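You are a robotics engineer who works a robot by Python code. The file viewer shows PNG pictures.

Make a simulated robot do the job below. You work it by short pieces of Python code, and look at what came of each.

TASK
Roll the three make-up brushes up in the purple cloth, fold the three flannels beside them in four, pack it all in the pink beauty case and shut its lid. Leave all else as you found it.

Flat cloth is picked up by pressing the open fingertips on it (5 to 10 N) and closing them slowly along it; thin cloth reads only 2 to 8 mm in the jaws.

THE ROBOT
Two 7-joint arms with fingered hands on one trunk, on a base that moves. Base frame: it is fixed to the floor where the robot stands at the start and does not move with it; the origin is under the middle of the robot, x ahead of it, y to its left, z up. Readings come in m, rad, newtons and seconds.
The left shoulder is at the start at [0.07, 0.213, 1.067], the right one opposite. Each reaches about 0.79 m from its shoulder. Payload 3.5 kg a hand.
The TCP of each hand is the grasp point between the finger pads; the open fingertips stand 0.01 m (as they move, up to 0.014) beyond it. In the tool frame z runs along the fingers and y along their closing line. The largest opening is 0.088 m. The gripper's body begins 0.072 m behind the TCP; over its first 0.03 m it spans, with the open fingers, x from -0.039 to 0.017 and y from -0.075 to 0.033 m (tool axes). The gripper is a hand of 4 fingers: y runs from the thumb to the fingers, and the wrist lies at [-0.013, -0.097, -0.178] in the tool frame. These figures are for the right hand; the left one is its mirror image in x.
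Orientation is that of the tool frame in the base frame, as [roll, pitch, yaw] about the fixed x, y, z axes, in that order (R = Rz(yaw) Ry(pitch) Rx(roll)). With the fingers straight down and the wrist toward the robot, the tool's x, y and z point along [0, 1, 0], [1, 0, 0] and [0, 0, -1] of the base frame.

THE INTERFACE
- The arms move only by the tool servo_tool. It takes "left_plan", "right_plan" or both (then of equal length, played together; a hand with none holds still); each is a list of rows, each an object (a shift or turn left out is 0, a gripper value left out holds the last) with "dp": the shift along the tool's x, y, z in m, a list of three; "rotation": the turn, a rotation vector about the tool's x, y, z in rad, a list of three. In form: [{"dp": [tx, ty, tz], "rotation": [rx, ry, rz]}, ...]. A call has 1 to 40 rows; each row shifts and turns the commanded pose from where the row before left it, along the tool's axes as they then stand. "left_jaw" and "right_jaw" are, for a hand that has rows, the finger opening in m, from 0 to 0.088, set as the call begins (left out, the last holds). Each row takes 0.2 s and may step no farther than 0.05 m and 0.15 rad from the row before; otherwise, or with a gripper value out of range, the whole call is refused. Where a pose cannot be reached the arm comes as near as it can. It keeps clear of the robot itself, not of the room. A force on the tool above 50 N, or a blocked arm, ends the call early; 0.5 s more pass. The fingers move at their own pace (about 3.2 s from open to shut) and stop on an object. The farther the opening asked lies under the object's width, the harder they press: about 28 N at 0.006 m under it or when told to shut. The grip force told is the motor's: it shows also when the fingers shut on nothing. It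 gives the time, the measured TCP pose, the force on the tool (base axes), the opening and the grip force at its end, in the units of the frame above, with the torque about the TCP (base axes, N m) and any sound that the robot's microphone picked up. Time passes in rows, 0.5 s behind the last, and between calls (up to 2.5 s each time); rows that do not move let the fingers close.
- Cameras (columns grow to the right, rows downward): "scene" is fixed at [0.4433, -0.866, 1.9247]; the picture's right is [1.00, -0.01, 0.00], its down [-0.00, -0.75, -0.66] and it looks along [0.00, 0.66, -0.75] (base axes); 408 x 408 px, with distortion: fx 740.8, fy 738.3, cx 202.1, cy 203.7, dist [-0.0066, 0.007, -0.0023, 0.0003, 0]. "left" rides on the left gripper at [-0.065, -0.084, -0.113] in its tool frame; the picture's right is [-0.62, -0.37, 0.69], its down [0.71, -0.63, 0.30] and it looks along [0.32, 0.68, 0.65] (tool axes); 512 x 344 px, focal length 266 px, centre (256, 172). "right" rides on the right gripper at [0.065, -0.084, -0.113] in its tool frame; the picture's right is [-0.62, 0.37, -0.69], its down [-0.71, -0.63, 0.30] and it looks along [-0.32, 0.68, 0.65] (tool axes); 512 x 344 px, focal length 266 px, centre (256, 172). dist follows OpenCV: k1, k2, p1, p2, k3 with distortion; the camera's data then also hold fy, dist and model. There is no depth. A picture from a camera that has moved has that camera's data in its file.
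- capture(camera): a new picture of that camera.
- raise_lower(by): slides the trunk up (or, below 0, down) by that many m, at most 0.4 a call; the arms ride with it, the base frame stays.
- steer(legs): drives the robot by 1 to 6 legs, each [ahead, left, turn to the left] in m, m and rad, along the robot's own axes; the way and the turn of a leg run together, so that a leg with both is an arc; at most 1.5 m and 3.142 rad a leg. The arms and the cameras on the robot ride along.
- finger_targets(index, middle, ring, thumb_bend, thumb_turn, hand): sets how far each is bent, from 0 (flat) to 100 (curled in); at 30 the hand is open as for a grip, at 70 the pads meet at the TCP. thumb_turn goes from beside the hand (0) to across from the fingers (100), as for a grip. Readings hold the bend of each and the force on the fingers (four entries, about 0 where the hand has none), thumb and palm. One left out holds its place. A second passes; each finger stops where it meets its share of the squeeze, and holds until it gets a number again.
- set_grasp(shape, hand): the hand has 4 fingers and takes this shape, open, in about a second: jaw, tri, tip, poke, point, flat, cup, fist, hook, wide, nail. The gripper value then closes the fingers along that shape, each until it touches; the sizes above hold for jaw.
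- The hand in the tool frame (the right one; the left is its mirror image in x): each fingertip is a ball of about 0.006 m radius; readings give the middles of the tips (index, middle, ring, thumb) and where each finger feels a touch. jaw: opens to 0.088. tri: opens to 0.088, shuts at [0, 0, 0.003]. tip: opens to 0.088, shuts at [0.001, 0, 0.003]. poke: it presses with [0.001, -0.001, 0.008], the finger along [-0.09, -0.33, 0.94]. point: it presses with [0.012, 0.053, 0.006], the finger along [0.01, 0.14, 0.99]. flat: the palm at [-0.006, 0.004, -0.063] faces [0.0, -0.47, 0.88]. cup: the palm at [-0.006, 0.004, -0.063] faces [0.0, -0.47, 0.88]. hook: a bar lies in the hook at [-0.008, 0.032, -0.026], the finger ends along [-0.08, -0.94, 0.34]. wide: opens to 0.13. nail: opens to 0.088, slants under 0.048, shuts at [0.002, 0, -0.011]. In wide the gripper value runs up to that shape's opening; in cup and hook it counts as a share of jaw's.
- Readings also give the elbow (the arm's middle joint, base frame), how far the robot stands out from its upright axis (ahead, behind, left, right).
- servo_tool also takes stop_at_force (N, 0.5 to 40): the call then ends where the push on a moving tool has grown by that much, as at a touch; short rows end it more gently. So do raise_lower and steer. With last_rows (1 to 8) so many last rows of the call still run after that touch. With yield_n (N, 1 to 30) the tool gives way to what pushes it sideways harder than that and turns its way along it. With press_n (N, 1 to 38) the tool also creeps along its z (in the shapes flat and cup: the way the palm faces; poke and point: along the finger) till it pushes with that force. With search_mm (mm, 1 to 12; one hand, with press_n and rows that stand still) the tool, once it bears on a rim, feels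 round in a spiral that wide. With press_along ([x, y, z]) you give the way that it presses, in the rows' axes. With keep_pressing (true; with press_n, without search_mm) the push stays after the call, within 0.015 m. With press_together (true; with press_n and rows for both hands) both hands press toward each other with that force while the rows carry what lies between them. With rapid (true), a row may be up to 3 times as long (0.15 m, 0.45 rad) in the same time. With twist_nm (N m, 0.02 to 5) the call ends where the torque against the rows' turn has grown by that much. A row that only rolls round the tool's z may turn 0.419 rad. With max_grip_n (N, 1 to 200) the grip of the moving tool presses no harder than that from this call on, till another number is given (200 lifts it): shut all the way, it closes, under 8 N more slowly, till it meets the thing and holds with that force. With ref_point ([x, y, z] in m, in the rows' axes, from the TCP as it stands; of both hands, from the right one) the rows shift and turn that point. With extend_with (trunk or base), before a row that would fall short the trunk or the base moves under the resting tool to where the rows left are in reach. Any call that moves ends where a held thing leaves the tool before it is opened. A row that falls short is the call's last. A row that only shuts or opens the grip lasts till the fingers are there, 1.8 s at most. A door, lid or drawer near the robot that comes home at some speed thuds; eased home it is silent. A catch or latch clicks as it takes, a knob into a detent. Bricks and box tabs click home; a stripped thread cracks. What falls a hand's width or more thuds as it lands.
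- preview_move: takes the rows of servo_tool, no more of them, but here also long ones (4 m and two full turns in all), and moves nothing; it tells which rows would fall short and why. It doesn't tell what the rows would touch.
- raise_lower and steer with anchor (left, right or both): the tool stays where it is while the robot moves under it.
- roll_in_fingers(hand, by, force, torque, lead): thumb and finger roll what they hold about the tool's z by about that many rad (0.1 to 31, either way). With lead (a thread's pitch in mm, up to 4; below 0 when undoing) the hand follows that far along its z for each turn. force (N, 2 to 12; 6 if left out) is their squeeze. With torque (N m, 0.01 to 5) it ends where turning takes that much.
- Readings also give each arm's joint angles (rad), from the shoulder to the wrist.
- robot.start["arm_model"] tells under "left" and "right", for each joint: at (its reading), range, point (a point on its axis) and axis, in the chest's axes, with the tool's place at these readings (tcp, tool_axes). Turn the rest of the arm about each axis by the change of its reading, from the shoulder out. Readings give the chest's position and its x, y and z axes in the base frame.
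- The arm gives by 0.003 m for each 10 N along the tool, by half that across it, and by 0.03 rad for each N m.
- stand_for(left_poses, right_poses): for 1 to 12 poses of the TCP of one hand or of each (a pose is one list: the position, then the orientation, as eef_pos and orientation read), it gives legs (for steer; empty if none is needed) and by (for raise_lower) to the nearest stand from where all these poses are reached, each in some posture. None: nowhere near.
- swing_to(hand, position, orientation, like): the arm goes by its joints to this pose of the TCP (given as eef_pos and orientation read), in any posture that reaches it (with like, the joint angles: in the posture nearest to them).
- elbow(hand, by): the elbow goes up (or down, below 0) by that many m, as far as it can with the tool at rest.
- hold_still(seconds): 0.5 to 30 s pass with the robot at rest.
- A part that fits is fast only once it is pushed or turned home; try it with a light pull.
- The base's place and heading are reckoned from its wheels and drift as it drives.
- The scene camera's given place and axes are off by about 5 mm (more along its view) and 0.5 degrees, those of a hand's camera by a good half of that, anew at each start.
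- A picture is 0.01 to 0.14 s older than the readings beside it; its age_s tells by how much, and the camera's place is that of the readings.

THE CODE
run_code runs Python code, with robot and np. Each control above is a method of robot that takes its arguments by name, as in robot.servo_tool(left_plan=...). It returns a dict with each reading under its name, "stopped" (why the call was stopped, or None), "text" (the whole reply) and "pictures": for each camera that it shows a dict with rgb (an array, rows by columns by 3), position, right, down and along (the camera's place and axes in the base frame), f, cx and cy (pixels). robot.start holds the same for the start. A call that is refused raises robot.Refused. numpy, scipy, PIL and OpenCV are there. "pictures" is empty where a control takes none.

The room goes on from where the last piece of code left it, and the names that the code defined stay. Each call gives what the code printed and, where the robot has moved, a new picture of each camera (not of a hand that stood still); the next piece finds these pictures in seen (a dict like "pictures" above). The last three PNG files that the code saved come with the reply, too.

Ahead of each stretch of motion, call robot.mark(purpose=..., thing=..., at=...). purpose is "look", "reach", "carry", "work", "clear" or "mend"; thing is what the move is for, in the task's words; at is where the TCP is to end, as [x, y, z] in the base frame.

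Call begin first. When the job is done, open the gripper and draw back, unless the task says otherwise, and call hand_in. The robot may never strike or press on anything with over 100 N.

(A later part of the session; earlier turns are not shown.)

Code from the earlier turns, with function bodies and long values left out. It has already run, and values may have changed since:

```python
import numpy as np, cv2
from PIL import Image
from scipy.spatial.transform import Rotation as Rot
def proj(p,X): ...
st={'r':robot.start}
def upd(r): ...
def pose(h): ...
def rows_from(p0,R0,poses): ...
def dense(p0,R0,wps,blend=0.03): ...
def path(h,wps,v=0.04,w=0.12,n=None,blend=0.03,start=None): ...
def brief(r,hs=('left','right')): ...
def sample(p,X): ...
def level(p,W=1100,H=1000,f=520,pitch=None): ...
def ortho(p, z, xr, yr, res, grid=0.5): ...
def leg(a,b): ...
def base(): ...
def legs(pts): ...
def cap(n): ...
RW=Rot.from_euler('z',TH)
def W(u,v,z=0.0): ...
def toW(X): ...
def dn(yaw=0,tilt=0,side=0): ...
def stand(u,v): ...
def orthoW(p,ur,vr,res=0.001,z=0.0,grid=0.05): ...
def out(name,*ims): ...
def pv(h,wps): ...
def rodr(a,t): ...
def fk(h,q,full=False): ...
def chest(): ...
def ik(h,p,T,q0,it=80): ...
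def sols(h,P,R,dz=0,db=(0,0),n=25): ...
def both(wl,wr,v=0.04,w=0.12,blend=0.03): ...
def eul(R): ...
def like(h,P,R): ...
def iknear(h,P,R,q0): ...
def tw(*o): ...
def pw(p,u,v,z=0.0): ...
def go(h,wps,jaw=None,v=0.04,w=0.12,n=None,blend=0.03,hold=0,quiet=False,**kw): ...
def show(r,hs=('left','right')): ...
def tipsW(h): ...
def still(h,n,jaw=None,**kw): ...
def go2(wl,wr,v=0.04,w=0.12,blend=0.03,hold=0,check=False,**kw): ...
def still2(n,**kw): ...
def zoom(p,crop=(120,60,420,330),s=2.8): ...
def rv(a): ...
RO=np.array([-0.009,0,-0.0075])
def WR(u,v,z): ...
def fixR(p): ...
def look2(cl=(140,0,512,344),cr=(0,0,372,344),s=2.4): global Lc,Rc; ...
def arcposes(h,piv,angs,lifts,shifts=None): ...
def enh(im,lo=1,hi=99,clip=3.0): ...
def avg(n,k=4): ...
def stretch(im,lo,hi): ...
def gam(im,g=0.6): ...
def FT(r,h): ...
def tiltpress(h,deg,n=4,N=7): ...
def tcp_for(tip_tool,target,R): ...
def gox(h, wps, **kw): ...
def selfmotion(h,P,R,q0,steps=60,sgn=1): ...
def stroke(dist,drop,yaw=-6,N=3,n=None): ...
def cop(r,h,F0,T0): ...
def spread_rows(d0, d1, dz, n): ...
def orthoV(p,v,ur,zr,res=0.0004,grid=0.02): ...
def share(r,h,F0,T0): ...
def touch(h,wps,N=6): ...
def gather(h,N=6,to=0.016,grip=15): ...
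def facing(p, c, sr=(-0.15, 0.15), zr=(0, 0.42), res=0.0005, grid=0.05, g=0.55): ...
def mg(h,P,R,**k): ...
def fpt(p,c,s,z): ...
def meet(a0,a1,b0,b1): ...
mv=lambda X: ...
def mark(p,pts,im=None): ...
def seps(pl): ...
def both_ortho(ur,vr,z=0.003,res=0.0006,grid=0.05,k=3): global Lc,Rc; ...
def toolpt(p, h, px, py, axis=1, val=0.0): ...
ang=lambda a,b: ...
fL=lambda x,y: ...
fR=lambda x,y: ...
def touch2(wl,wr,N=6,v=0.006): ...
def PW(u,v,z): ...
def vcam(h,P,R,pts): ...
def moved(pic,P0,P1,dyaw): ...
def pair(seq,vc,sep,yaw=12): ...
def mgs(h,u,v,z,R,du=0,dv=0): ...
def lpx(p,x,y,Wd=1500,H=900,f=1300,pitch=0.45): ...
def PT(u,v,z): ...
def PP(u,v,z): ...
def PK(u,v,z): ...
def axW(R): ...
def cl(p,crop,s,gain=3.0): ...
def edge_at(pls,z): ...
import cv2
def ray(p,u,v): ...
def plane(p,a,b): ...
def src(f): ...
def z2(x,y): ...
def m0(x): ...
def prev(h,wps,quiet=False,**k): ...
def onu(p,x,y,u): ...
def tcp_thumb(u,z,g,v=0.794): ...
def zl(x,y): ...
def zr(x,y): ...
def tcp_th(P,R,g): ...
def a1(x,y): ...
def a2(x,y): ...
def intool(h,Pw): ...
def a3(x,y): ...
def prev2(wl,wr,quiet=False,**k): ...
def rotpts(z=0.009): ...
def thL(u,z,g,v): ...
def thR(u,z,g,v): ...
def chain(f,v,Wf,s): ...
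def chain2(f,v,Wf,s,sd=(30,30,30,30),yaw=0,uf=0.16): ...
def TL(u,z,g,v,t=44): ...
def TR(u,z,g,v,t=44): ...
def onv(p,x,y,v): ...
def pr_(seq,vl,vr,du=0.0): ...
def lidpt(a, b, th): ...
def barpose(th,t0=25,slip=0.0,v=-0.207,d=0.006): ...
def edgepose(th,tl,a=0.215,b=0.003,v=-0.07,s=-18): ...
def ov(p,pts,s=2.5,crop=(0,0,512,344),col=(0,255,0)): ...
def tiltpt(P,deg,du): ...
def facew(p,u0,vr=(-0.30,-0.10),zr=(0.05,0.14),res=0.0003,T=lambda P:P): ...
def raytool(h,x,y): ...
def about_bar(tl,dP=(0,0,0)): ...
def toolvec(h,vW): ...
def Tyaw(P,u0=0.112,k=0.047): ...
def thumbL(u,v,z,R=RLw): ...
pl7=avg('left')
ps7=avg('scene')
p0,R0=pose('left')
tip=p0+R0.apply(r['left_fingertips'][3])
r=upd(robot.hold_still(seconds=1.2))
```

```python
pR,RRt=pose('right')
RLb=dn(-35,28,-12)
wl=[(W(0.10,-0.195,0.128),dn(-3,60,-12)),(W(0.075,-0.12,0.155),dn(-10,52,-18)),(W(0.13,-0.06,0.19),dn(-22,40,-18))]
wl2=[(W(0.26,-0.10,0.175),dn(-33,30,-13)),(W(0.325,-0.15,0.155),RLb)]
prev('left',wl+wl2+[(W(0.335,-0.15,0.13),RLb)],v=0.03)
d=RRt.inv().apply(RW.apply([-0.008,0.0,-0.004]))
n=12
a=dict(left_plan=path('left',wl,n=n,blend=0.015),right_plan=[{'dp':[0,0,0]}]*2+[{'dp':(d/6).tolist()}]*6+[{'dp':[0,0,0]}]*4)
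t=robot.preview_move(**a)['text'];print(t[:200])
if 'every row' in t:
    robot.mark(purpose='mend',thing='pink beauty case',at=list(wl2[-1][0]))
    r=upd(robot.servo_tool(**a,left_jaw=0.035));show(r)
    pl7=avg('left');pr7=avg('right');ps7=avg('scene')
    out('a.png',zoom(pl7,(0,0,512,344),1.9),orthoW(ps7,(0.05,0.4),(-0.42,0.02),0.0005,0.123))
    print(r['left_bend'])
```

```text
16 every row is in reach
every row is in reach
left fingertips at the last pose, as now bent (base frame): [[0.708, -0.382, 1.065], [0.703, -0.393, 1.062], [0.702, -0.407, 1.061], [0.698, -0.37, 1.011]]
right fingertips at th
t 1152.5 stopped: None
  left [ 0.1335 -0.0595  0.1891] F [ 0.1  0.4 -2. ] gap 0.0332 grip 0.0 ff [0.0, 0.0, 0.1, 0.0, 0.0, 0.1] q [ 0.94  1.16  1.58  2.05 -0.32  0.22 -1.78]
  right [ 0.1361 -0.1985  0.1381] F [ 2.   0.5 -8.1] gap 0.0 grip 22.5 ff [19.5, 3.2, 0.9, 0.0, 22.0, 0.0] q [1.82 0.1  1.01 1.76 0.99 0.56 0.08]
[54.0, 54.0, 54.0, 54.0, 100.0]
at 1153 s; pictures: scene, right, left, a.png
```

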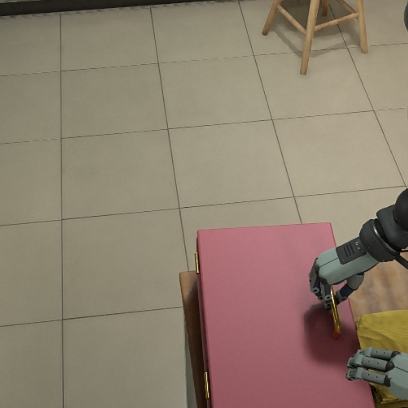

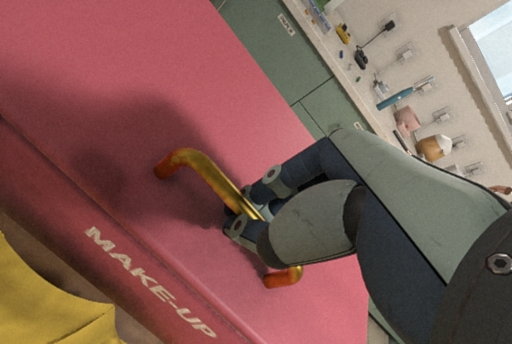

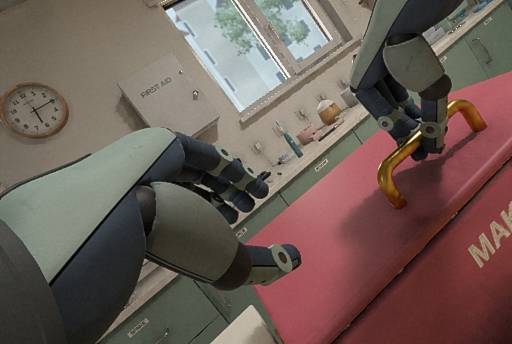

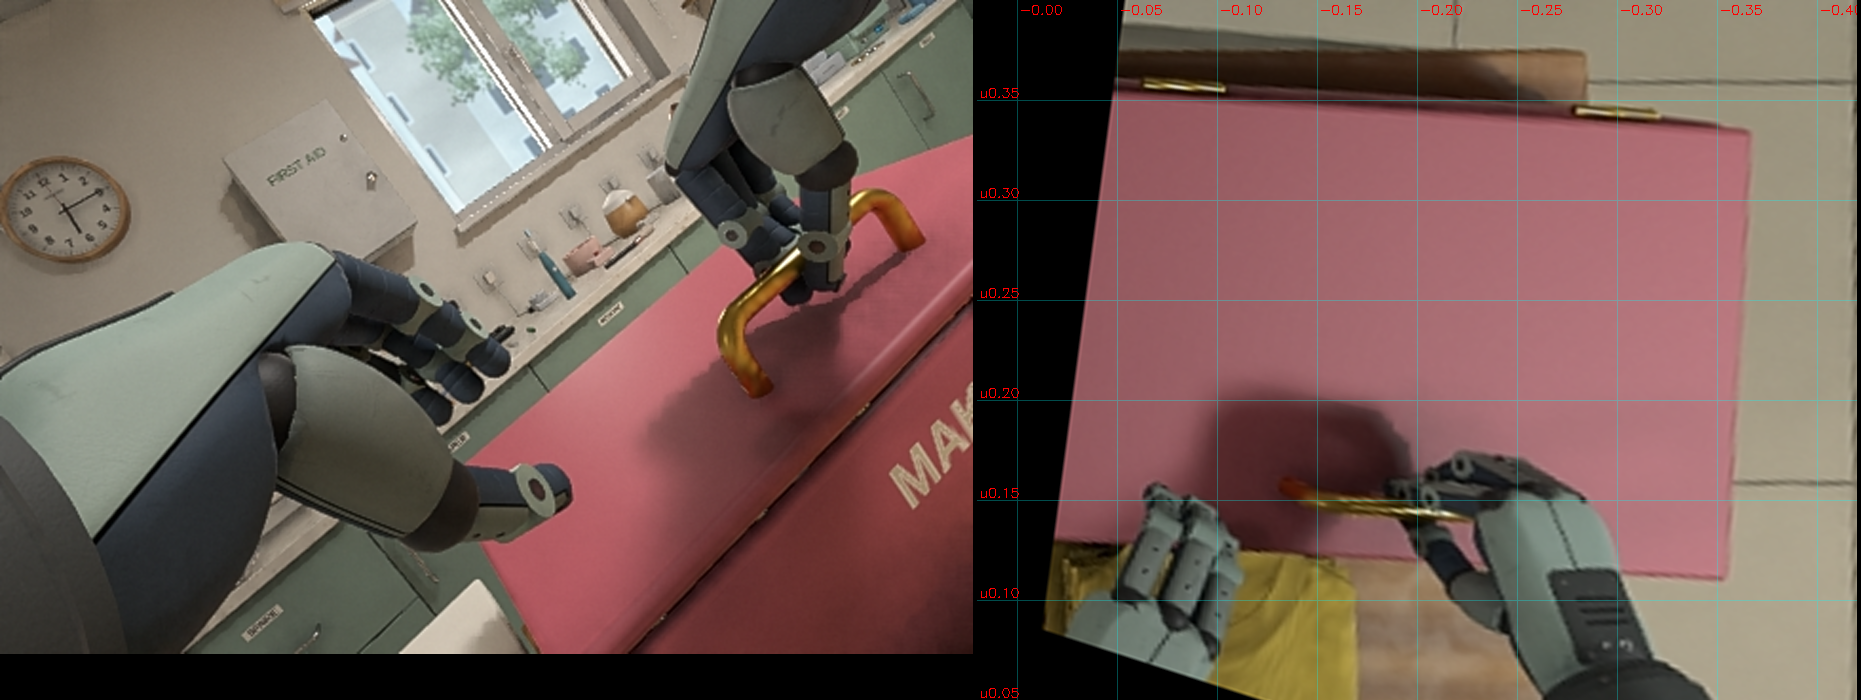

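```python
wl2=[(W(0.25,-0.10,0.18),dn(-33,30,-13)),(W(0.318,-0.15,0.152),RLb)]
robot.mark(purpose='reach',thing='pink beauty case',at=list(W(0.324,-0.15,0.135)))
go('left',wl2,v=0.022,jaw=0,max_grip_n=25)
pl7=avg('left');ps7=avg('scene')
print(tipsW('left'))
out('a.png',zoom(pl7,(0,0,512,344),1.9),orthoW(pl7,(0.2,0.4),(-0.35,-0.05),0.0005,0.125),zoom(ps7,(160,200,408,408),2.5))
```

```text
t 1155.9 stopped: None
  left [ 0.3184 -0.1491  0.1514] F [-0.2  0.6 -1.8] gap 0.0 grip 2.8 ff [0.1, 0.0, 0.0, 0.0, 0.1, 0.1] q [ 1.27  0.42  1.57  0.97  0.2  -0.18 -1.63]
[[ 0.3175 -0.1564  0.1516]
 [ 0.3248 -0.1445  0.1476]
 [ 0.3336 -0.1325  0.1479]
 [ 0.3149 -0.1476  0.1474]]
at 1156 s; pictures: scene, left
```

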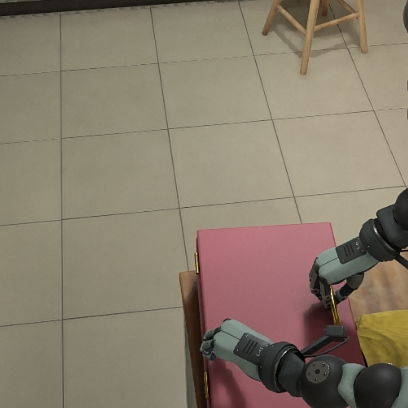

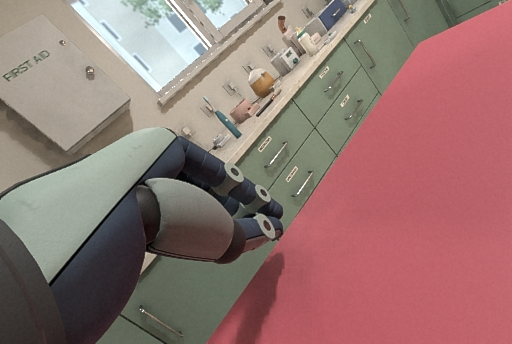

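```python
im=orthoW(pl7,(0.2,0.4),(-0.38,-0.05),0.0005,0.125).copy()
for P in tipsW('left'): cv2.circle(im,(int((-0.05-P[1])/0.0005),int((0.4-P[0])/0.0005)),12,(0,255,0),1)
im2=orthoW(ps7,(0.2,0.4),(-0.38,-0.05),0.0005,0.148).copy()
for P in tipsW('left'): cv2.circle(im2,(int((-0.05-P[1])/0.0005),int((0.4-P[0])/0.0005)),12,(0,255,0),1)
Image.fromarray(np.hstack([im,im2])).save('d.png')
```

```text
at 1156 s; pictures: d.png
```

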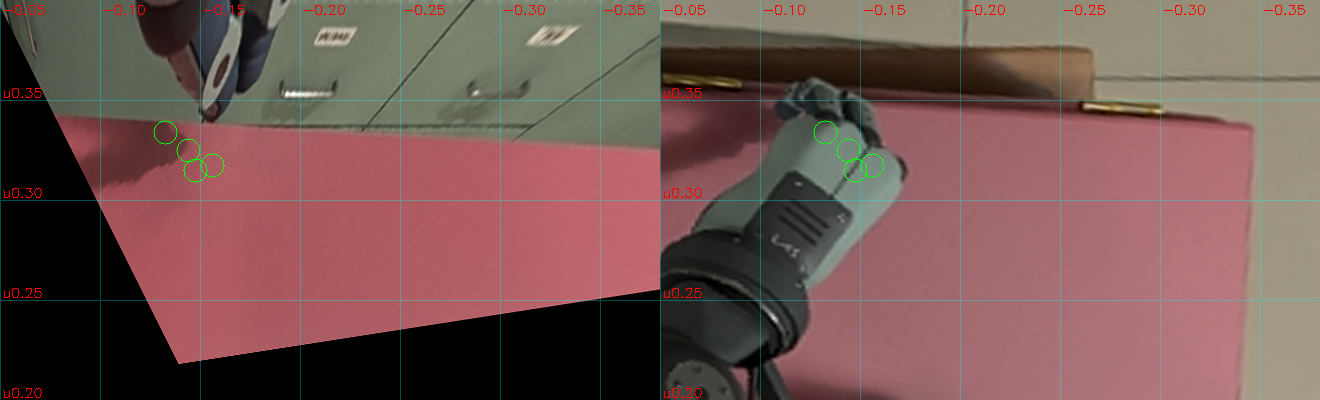

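```python
robot.mark(purpose='work',thing='pink beauty case',at=list(W(0.317,-0.149,0.13)))
r=go('left',[(W(0.316,-0.149,0.122),RLb)],v=0.005,stop_at_force=3)
r=upd(robot.servo_tool(left_plan=[{'dp':[0,0,0]}]*4,press_n=18,press_along=toolvec('left',[-0.1,0,-0.995]).tolist(),keep_pressing=True));show(r)
print(tipsW('left'))
robot.mark(purpose='mend',thing='handle of the pink beauty case',at=list(WR(0.15,-0.2,0.185)))
pR,RRt=pose('right')
r=go('right',[(pR+RW.apply([0,0,-0.001]),RRt)],n=7,jaw=0.035)
pr7=avg('right');ps7=avg('scene')
r=gox('right',[(WR(0.15,-0.2,0.175),dn(-2,12,2)),(WR(0.145,-0.198,0.185),dn(-3.4,35,0))],v=0.02,w=0.1,jaw=0.06)
show(r,['left'])
pr8=avg('right');ps8=avg('scene')
out('a.png',zoom(pr8,(0,0,512,344),1.9),orthoW(ps8,(0.05,0.4),(-0.42,0.02),0.0005,0.123))
```

```text
t 1157.7 stopped: stopped in row 6 (left hand): the force on the tool changed by as much as was asked; the commanded pose now lies on the row's line, as far along as the tool got
  left [ 0.3167 -0.1489  0.137 ] F [-0.3  0.4 -1.6] gap 0.0 grip 25.0 ff [0.0, 0.1, 0.0, 0.1, 0.1, 0.0] q [ 1.25  0.41  1.56  0.94  0.17 -0.19 -1.63]
t 1159.0 stopped: None
  left [ 0.3177 -0.1489  0.1341] F [-1.4  1.6 15.8] gap 0.0 grip 3.1 ff [0.0, 19.0, 3.7, 0.0, 0.0, 0.0] q [ 1.23  0.4   1.55  0.91  0.13 -0.2  -1.64]
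  right [ 0.1357 -0.1991  0.1385] F [  5.1   0.8 -10.5] gap 0.0 grip 21.4 ff [19.2, 3.3, 1.6, 0.0, 20.9, 0.0] q [1.82 0.1  1.01 1.75 0.99 0.56 0.08]
[[ 0.314  -0.1569  0.1334]
 [ 0.3249 -0.1424  0.1314]
 [ 0.333  -0.1323  0.1309]
 [ 0.3185 -0.1471  0.1367]]
t 1163.7 stopped: None
  right [ 0.136  -0.1987  0.1407] F [0.5 0.3 0.6] gap 0.0359 grip 0.1 ff [0.0, 0.0, 0.0, 0.1, 0.0, 0.1] q [1.82 0.09 1.01 1.74 0.99 0.55 0.07]
t 1165.6 stopped: None
  right [ 0.1363 -0.1975  0.1767] F [0.9 0.3 0.3] gap 0.0594 grip 0.2 ff [0.0, 0.0, 0.1, 0.0, 0.1, 0.1] q [ 1.89 -0.38  0.73  1.82  1.48  0.85  0.98]
t 1165.6 stopped: None
  left [ 0.3169 -0.1491  0.1342] F [-0.5  1.3 18. ] gap 0.0008 grip 3.3 ff [0.0, 21.6, 2.5, 0.0, 0.1, 0.0] q [ 1.23  0.39  1.55  0.89  0.13 -0.22 -1.64]
at 1166 s; pictures: scene, right, left, a.png
```

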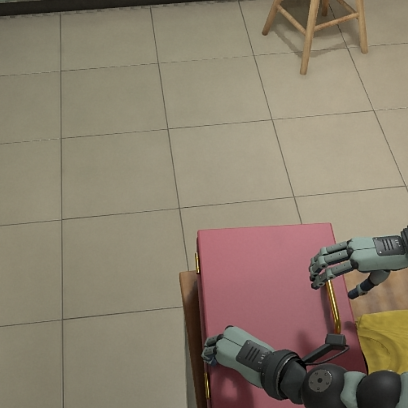

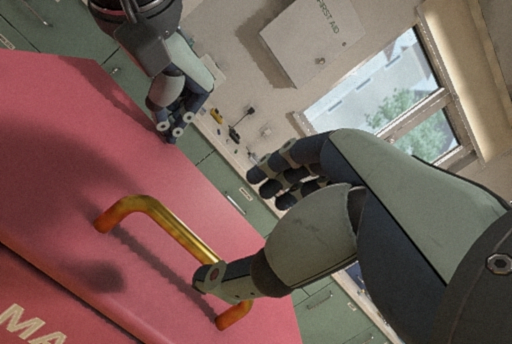

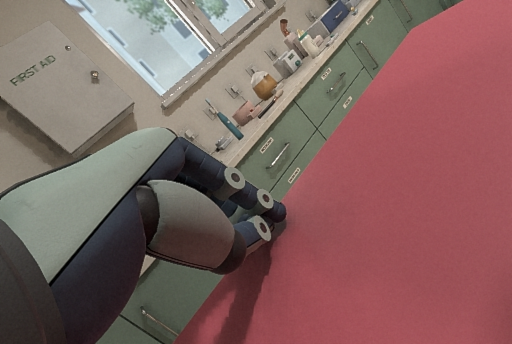

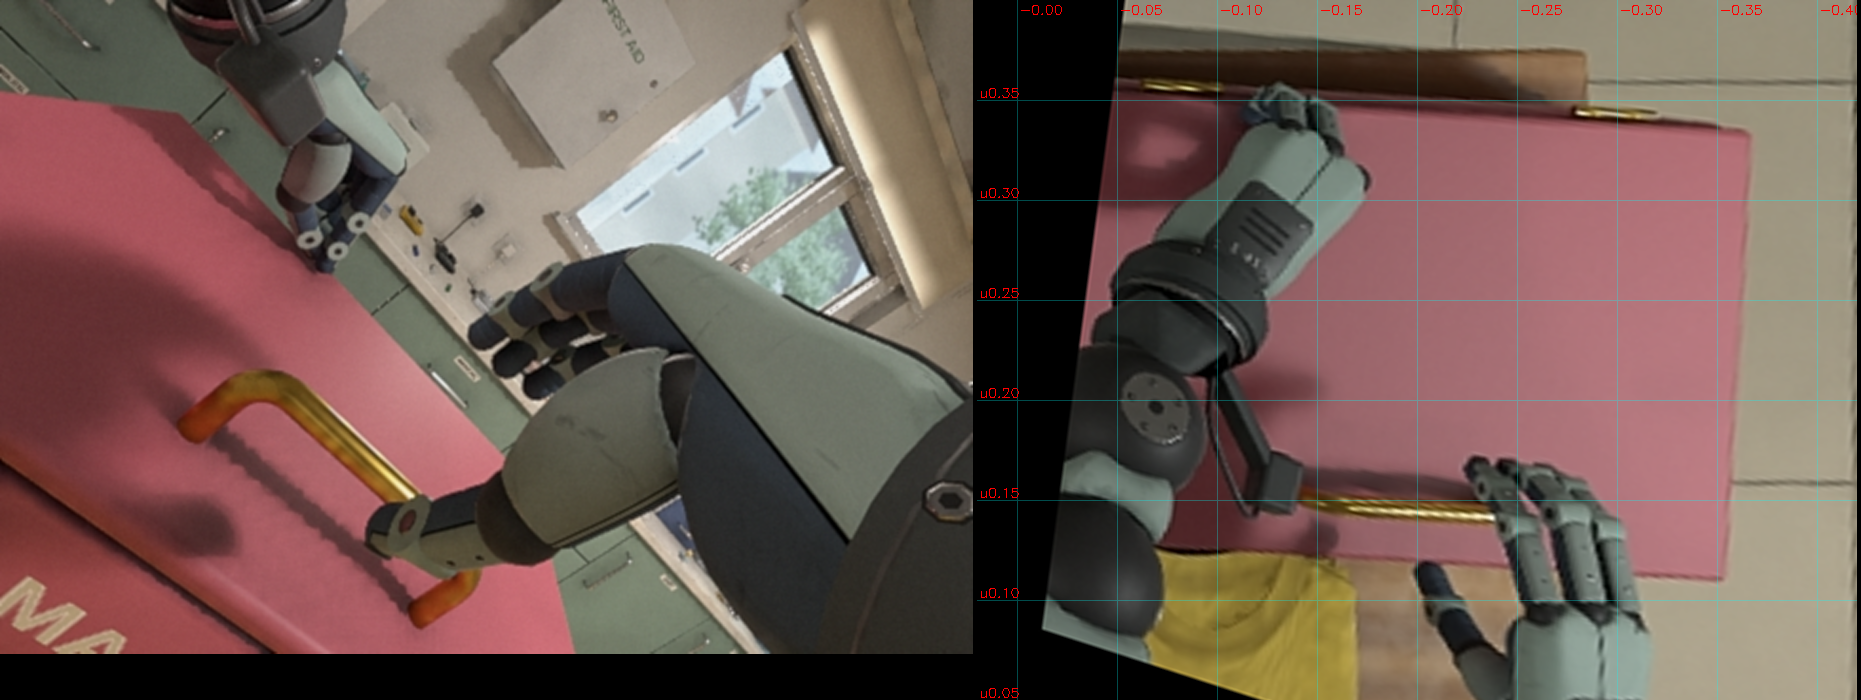

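```python
print('footL',pw(pr8,101,225,0.125),'footR',pw(pr8,222,324,0.125), tw((pr8,101,225),(pr7,163,173)),tw((pr8,222,324),(pr7,270,282)))
HK=np.array([-0.008,0.032,-0.026])
BAR=np.array([0.147,-0.207,0.156])
def hookpose(tl,d=(0,0,0),yaw=-3.4,side=0,B=None):
    R=dn(yaw,tl,side);return (WR(*((BAR if B is None else B)+d))-R.apply(HK),R)
pL,RLc=pose('left')
for dz in (0,-0.1,-0.2):
  for dv in (0,0.08,0.16):
    o=[]
    for tl in (30,38,48):
        s=sols('right',*hookpose(tl),dz=dz,db=(0,dv),n=14)
        a=[x for x in s if x[1][4]>0];b=[x for x in s if x[1][4]<=0]
        o.append((round(float(a[0][0]),2) if a else None,round(float(b[0][0]),2) if b else None))
    s=sols('left',pL,RLc,dz=dz,db=(0,dv),n=8)
    print(dz,dv,o,'left',round(float(s[0][0]),2) if s else None)
```

```text
footL [ 0.1457 -0.148   0.125 ] footR [ 0.1395 -0.2477  0.125 ] (array([ 0.1543, -0.1498,  0.1176]), [0.0004, 0.0004]) (array([ 0.1448, -0.2534,  0.1203]), [0.0004, 0.0004])
0 0 [(0.43, None), (0.32, 0.35), (None, 0.24)] left 0.73
0 0.08 [(0.51, 0.26), (0.4, 0.39), (0.24, 0.25)] left 0.55
0 0.16 [(0.55, 0.31), (0.46, 0.46), (0.22, 0.27)] left 0.23
-0.1 0 [(0.26, 0.03), (None, 0.12), (0.02, 0.2)] left 0.71
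-0.1 0.08 [(0.04, 0.04), (0.39, 0.34), (0.06, 0.26)] left 0.69
-0.1 0.16 [(0.32, 0.33), (0.36, 0.35), (0.33, 0.32)] left 0.44
-0.2 0 [(0.09, 0.17), (0.19, 0.11), (None, 0.2)] left 0.9
-0.2 0.08 [(0.21, 0.24), (0.14, 0.3), (0.31, 0.31)] left 0.69
-0.2 0.16 [(0.24, 0.02), (0.22, None), (0.24, 0.23)] left 0.41
at 1166 s; pictures: none, as the robot has not moved
```

```python
robot.mark(purpose='reach',thing='handle of the pink beauty case',at=list(hookpose(28)[0]))
r=upd(robot.set_grasp(shape='hook',hand='right'));show(r)
print(r['right_fingertips'],r['right_bend'])
r=upd(robot.finger_targets(thumb_turn=100,thumb_bend=15,hand='right'));show(r)
print(r['right_fingertips'],r['right_bend'],r['right_shape'])
pr8=avg('right');ps8=avg('scene')
out('a.png',zoom(pr8,(0,0,512,344),1.9),zoom(ps8,(250,200,408,358),4))
```

```text
t 1167.2 stopped: None
  left [ 0.3168 -0.1491  0.1342] F [-0.5  0.9 18.4] gap 0.0008 grip 3.4 ff [0.1, 21.0, 2.7, 0.0, 0.0, 0.0] q [ 1.23  0.39  1.55  0.89  0.13 -0.22 -1.64]
  right [ 0.1362 -0.1973  0.1765] F [0.8 0.2 0.4] gap 0.04 grip 0.1 ff [0.0, 0.0, 0.0, 0.0, 0.1, 0.1] q [ 1.89 -0.37  0.73  1.82  1.48  0.85  0.98]
[[0.0073, 0.029, -0.013], [-0.0086, 0.0336, -0.0059], [-0.0238, 0.0281, -0.0125], [0.0399, 0.0422, -0.0347]] [57.0, 48.0, 56.0, 32.0, 13.0]
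t 1168.5 stopped: None
  left [ 0.3168 -0.1491  0.1342] F [-0.6  0.9 18. ] gap 0.0008 grip 2.6 ff [0.1, 20.8, 2.6, 0.1, 0.1, 0.0] q [ 1.23  0.39  1.55  0.89  0.13 -0.22 -1.64]
  right [ 0.1363 -0.1972  0.1765] F [ 1.  -0.   0.4] gap 0.0721 grip 0.2 ff [0.0, 0.0, 0.0, 0.0, 0.0, 0.1] q [ 1.89 -0.37  0.73  1.82  1.48  0.85  0.98]
[[0.0061, 0.0284, -0.0138], [-0.009, 0.0308, -0.0082], [-0.0236, 0.0257, -0.0126], [0.0637, -0.0384, -0.0178]] [60.0, 53.0, 58.0, 33.0, 43.0] fingers
at 1169 s; pictures: scene, right, a.png
```

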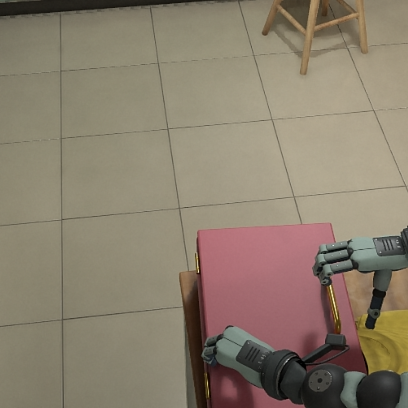

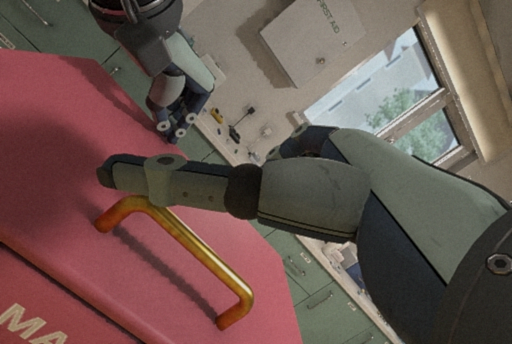

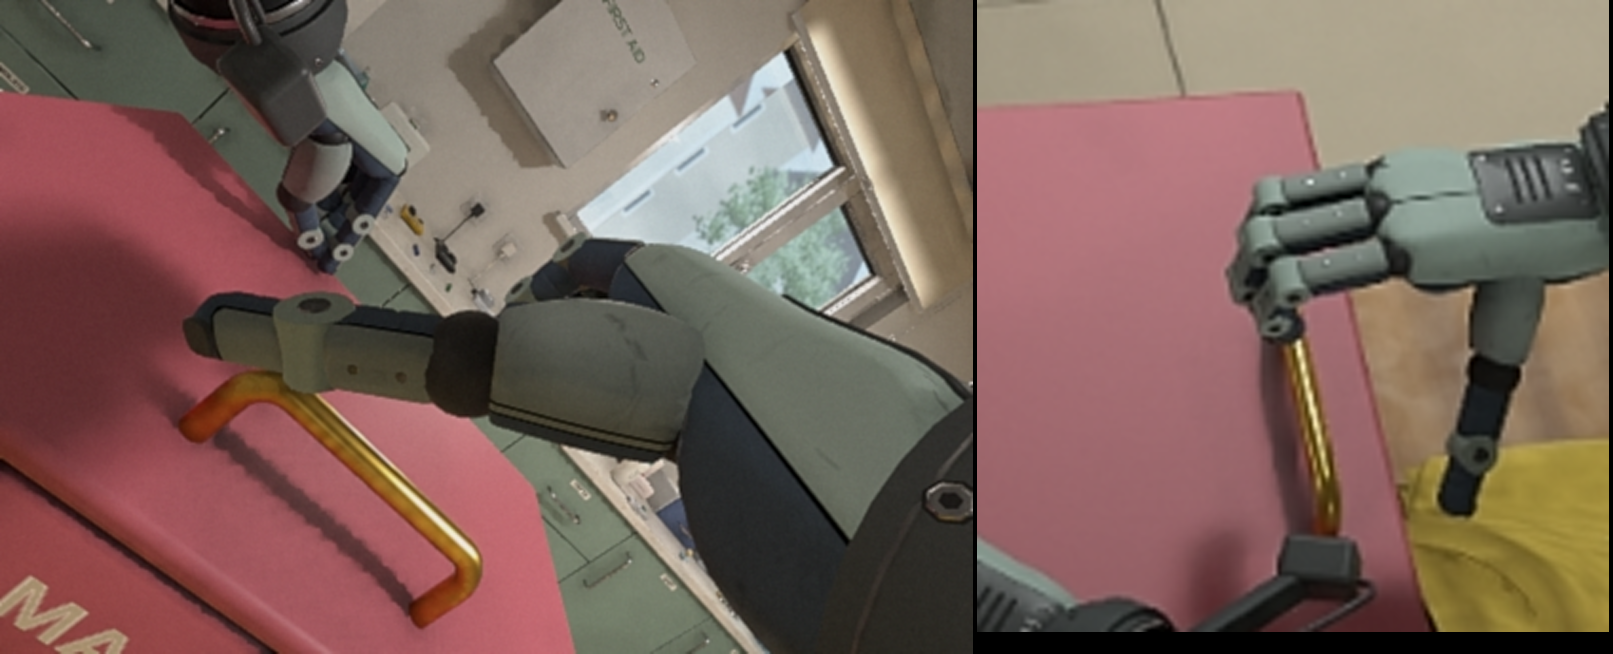

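```python
BAR=np.array([0.1426,-0.198,0.156])
y28=np.array([np.cos(np.radians(28)),0,np.sin(np.radians(28))]);z28=np.array([y28[2],0,-y28[0]])
w=[hookpose(28,0.024*y28-0.03*z28)]
print(toW(w[0][0])-RO)
prev('right',w+[hookpose(28,0.022*y28),hookpose(28),hookpose(35),hookpose(42,(0,0,0.005))],v=0.01,w=0.05)
r=go('right',w,v=0.006,w=0.03)
print(r['right_fingertips'],r['right_bend']);print(tipsW('right')-RO)
pr8=avg('right');ps8=avg('scene')
pts=[(0.1426+0.062*(v+0.198),v,0.156) for v in np.arange(-0.24,-0.155,0.01)]+[(0.1086+0.062*(v+0.198),v,0.121) for v in np.arange(-0.3,-0.05,0.02)]
out('a.png',ov(pr8,pts,2.2),zoom(ps8,(250,200,408,358),4))
```

```text
[ 0.1342 -0.1891  0.1558]
13 every row is in reach
t 1170.3 stopped: None
  right [ 0.1256 -0.1895  0.1477] F [0.6 0.2 0.3] gap 0.0732 grip 0.0 ff [0.1, 0.1, 0.0, 0.0, 0.1, 0.0] q [ 1.86 -0.39  0.72  1.78  1.39  0.8   0.91]
[[0.0061, 0.0284, -0.0138], [-0.009, 0.0308, -0.0082], [-0.0236, 0.0257, -0.0126], [0.0003, -0.06, -0.0021]] [60.0, 53.0, 58.0, 20.0, 96.0]
[[ 0.1535 -0.1847  0.1808]
 [ 0.1573 -0.2     0.1769]
 [ 0.1499 -0.2142  0.1784]
 [ 0.0808 -0.1859  0.1288]]
at 1170 s; pictures: scene, right, a.png
```

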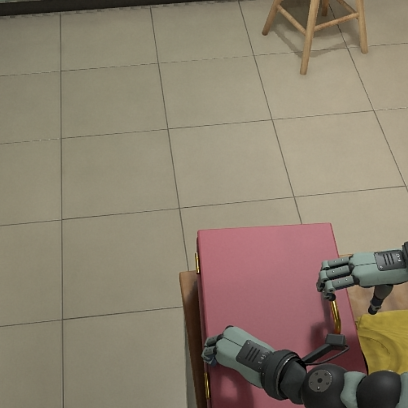

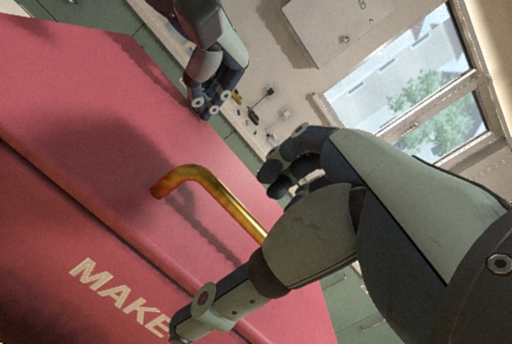

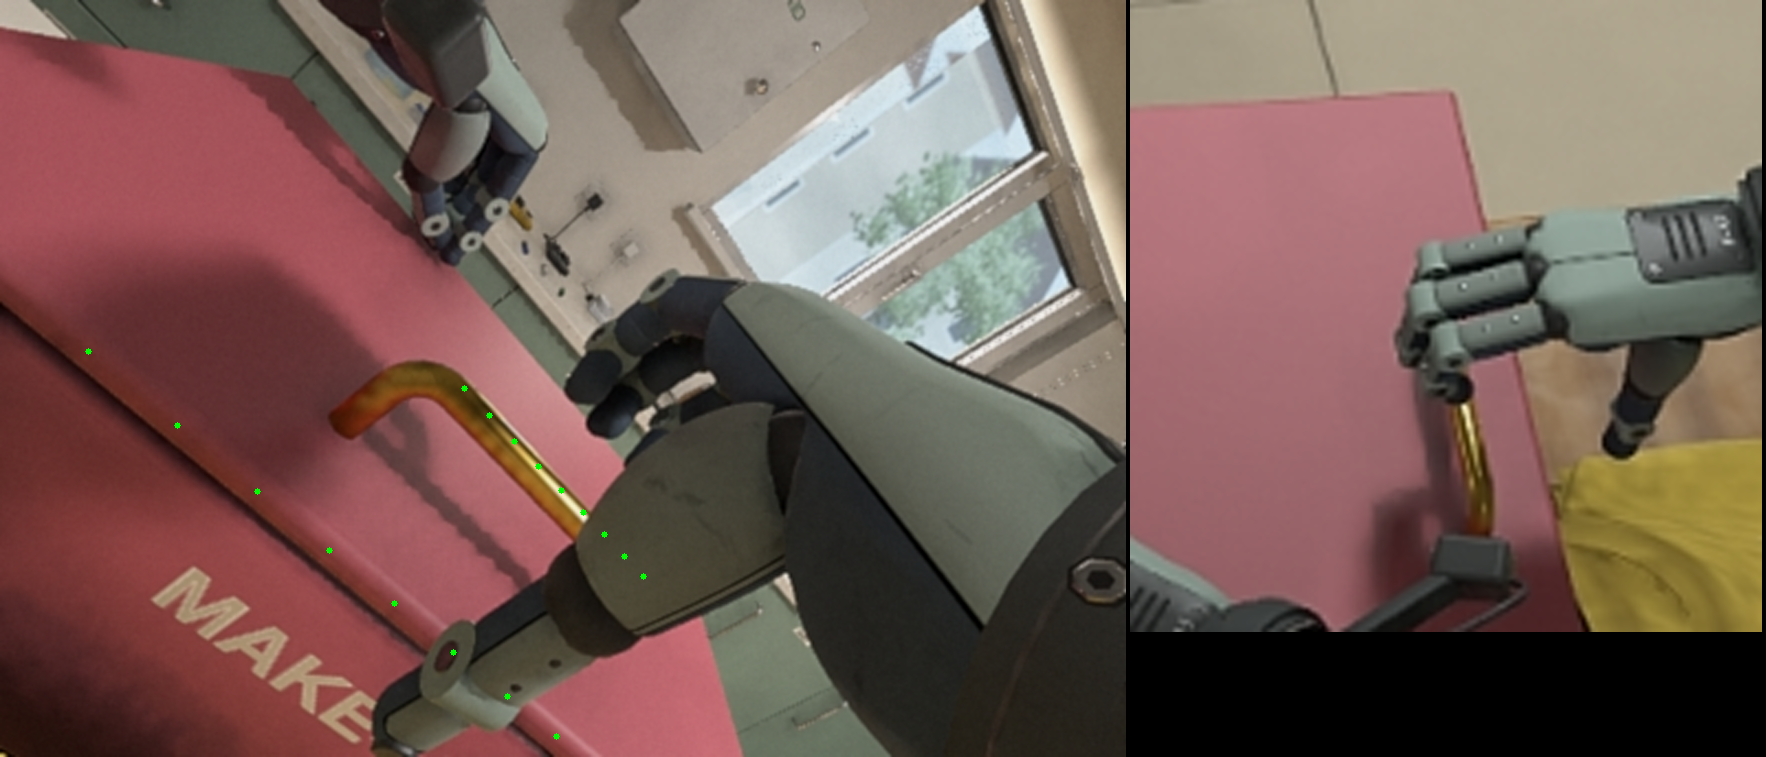

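```python
w=[hookpose(28,0.022*y28+0.003*z28),hookpose(28,0.0*y28+0.003*z28),hookpose(28,-0.012*y28+0.001*z28)]
r=go('right',w,v=0.005,blend=0.004,stop_at_force=3);show(r,['left'])
print(r['right_fingertips'],r.get('right_touch'));print(tipsW('right')-RO, intool('right',BAR))
pr8=avg('right');ps8=avg('scene')
out('a.png',ov(pr8,pts,2.2),zoom(ps8,(250,200,408,358),4))
```

```text
t 1173.5 stopped: stopped in row 13 (right hand): the force on the tool changed by as much as was asked; the commanded pose now lies on the row's line, as far along as the tool got
  right [ 0.1209 -0.189   0.1085] F [ 1.5  0.5 -1.3] gap 0.074 grip 0.4 ff [1.0, 0.1, 0.6, 0.0, 0.1, 0.1] q [ 1.7  -0.38  0.69  1.68  1.42  0.89  0.9 ]
t 1173.5 stopped: stopped in row 13 (right hand): the force on the tool changed by as much as was asked; the commanded pose now lies on the row's line, as far along as the tool got
  left [ 0.3169 -0.1491  0.1341] F [-0.8  0.6 18.1] gap 0.0016 grip 3.2 ff [0.0, 19.2, 3.4, 0.0, 0.0, 0.0] q [ 1.23  0.39  1.55  0.89  0.13 -0.22 -1.64]
[[0.0061, 0.0284, -0.0138], [-0.009, 0.0308, -0.0082], [-0.0236, 0.0257, -0.0126], [0.0016, -0.0601, -0.0028]] [[0.0066, 0.0323, -0.0205], None, [-0.0253, 0.0318, -0.0203], None]
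[[ 0.1488 -0.1842  0.1415]
 [ 0.1526 -0.1995  0.1377]
 [ 0.1452 -0.2137  0.1391]
 [ 0.0757 -0.1841  0.0903]] [-0.008   0.0305 -0.0291]
at 1174 s; pictures: scene, right, a.png
```

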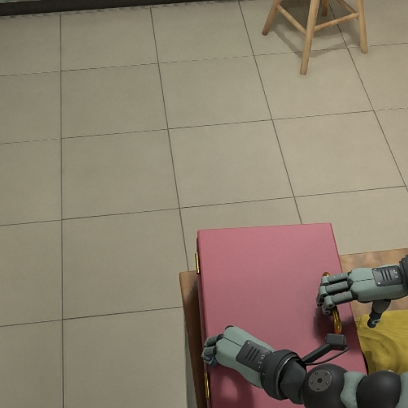

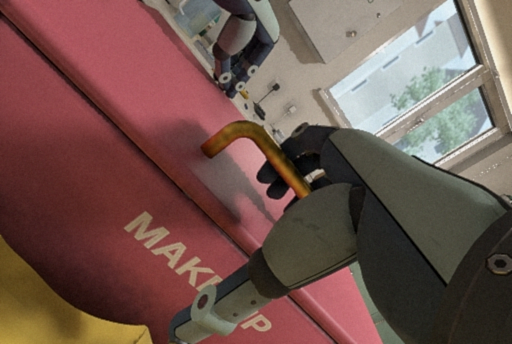

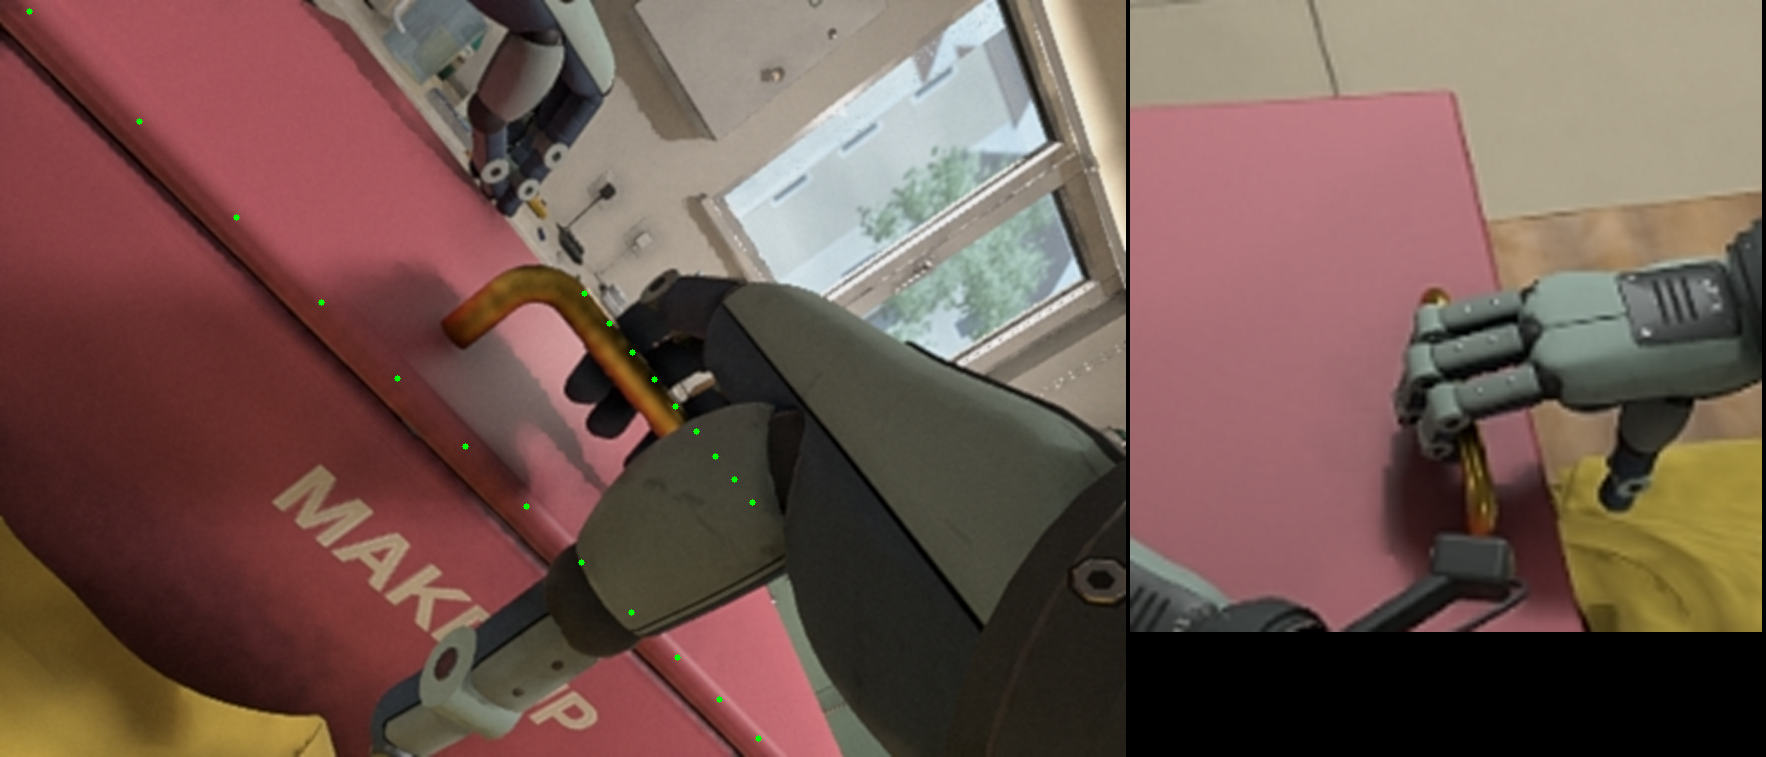

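```python
robot.mark(purpose='work',thing='lid of the pink beauty case',at=list(pose('right')[0]))
r=upd(robot.finger_targets(thumb_bend=53,hand='right'));show(r,['right'])
print(r['right_fingertips'][3])
def lever(deg,lift,n=5,du=0,**kw):
    p0,R0=pose('right');B=p0+R0.apply([-0.008,0.031,-0.026]);ps=[]
    for k in range(1,n+1):
        R=R0*Rot.from_rotvec([-np.radians(deg*k/n),0,0]);ps.append((B+RW.apply([du,0,lift])*k/n-R.apply([-0.008,0.031,-0.026]),R))
    rows=rows_from(p0,R0,ps)+[{'dp':[0,0,0]}]*2
    t=robot.preview_move(right_plan=rows)['text']
    if 'every row' not in t: print(t[:300]);return
    r=upd(robot.servo_tool(right_plan=rows,**kw));show(r)
    print(' T',RW.inv().apply(r['right_ft_torque']).round(2),'tips',np.round(r['right_fingertips'],4).tolist(),'thumbW',(tipsW('right')[3]-RO).round(4),'tilt',np.degrees(np.arcsin(axW(pose('right')[1])[1][2])).round(0),[(k,r[k]) for k in r if 'sound' in k or 'click' in k or 'heard' in k])
    return r
print(RW.inv().apply(r['right_ft_torque']))
r=lever(0,0.002,n=5)
pr8=avg('right')
out('a.png',zoom(pr8,(60,80,400,344),3))
```

```text
t 1174.8 stopped: None
  right [ 0.1178 -0.1887  0.1073] F [-6.3  0.1 -3.1] gap 0.044 grip 4.9 ff [0.4, 0.0, 0.2, 0.0, 7.9, 0.0] q [ 1.7  -0.39  0.69  1.68  1.42  0.89  0.9 ]
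[-0.0014, -0.0296, 0.0019]
[-0.0346  0.1253 -0.02  ]
t 1176.5 stopped: None
  left [ 0.3147 -0.1522  0.134 ] F [-2.4 -2.4 17.8] gap 0.0016 grip 3.3 ff [0.1, 23.6, 3.0, 0.0, 0.0, 0.1] q [ 1.23  0.38  1.55  0.88  0.13 -0.22 -1.64]
  right [ 0.1172 -0.1888  0.1088] F [-6.4  0.5  0.3] gap 0.044 grip 4.7 ff [0.9, 0.1, 0.3, 0.0, 8.2, 0.0] q [ 1.7  -0.38  0.7   1.69  1.42  0.88  0.89]
 T [-0.04  0.15 -0.03] tips [[0.0061, 0.0284, -0.0138], [-0.009, 0.0308, -0.0082], [-0.0236, 0.0257, -0.0126], [-0.0008, -0.0289, 0.002]] thumbW [ 0.1015 -0.188   0.1011] tilt 27.0 []
at 1177 s; pictures: scene, right, left, a.png
```

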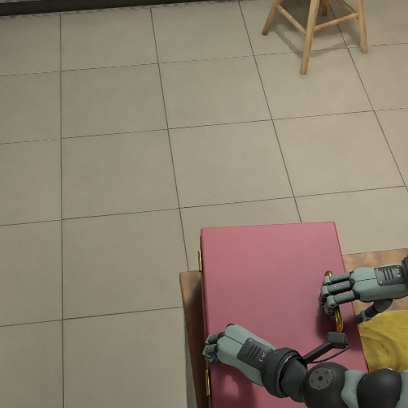

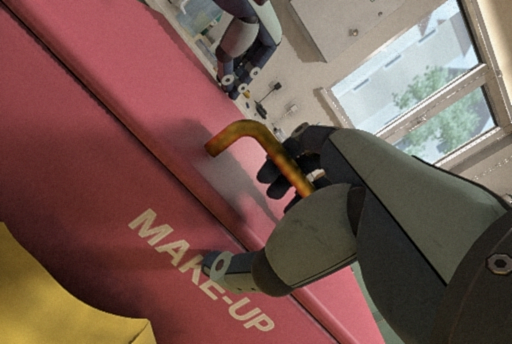

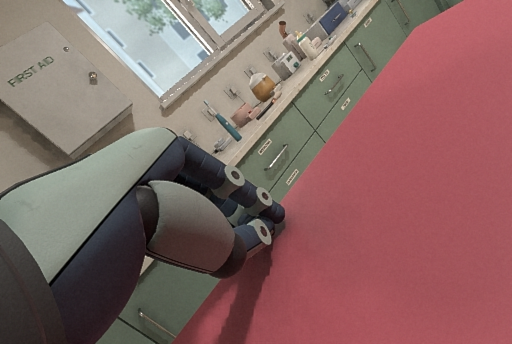

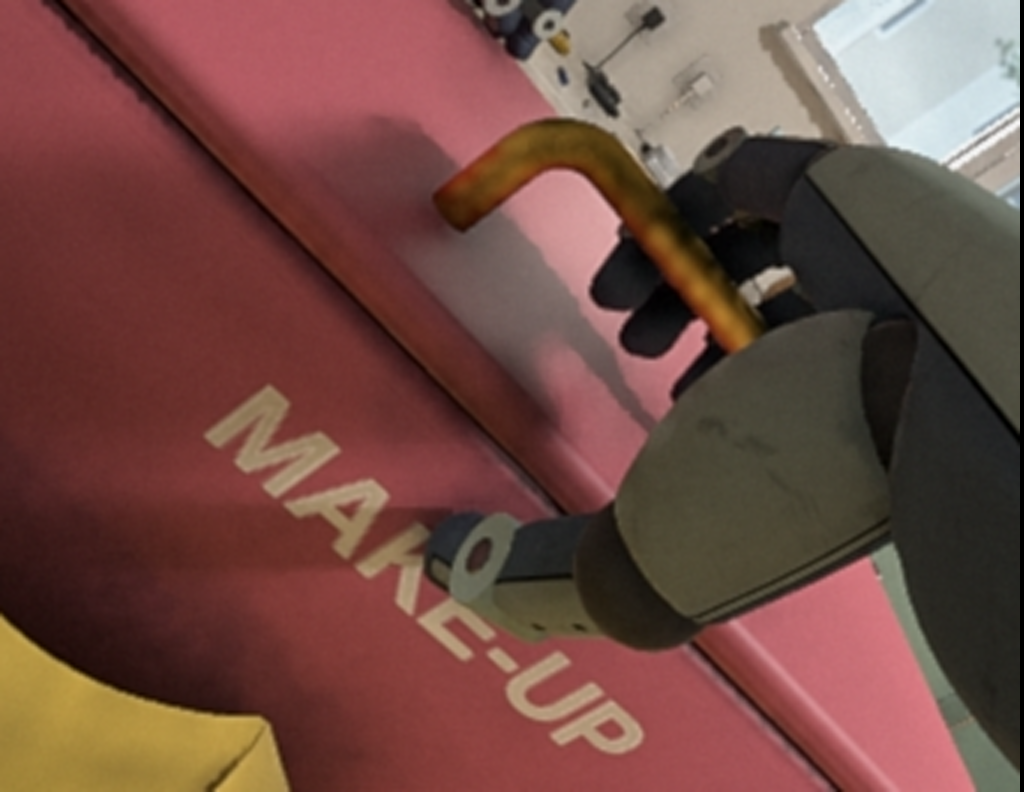

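```python
print(st['r']['chest position'],st['r']['robot x, y, heading'])
r=lever(4,0.002,n=6,du=-0.002)
pr8=avg('right');ps8=avg('scene')
out('a.png',zoom(pr8,(60,80,400,344),2.6),orthoW(ps8,(0.05,0.4),(-0.42,0.02),0.0005,0.123))
```

```text
[1.1739, -0.1633, 1.2791] [1.1737, -0.1613, -3.018]
t 1178.6 stopped: None
  left [ 0.3153 -0.1506  0.1338] F [-0.1 -1.1 16.8] gap 0.0035 grip 3.1 ff [0.1, 17.8, 6.9, 0.1, 0.0, 0.0] q [ 1.23  0.38  1.54  0.88  0.13 -0.22 -1.64]
  right [ 0.1201 -0.1886  0.1088] F [-9.  -0.1 -3.9] gap 0.0451 grip 6.7 ff [2.5, 0.0, 0.8, 0.0, 11.5, 0.0] q [ 1.68 -0.41  0.67  1.67  1.46  0.91  0.94]
 T [ 0.03  0.31 -0.08] tips [[0.0061, 0.0284, -0.0138], [-0.009, 0.0308, -0.0082], [-0.0236, 0.0257, -0.0126], [0.0002, -0.0301, 0.0018]] thumbW [ 0.1039 -0.187   0.0998] tilt 30.0 []
at 1179 s; pictures: scene, right, a.png
```

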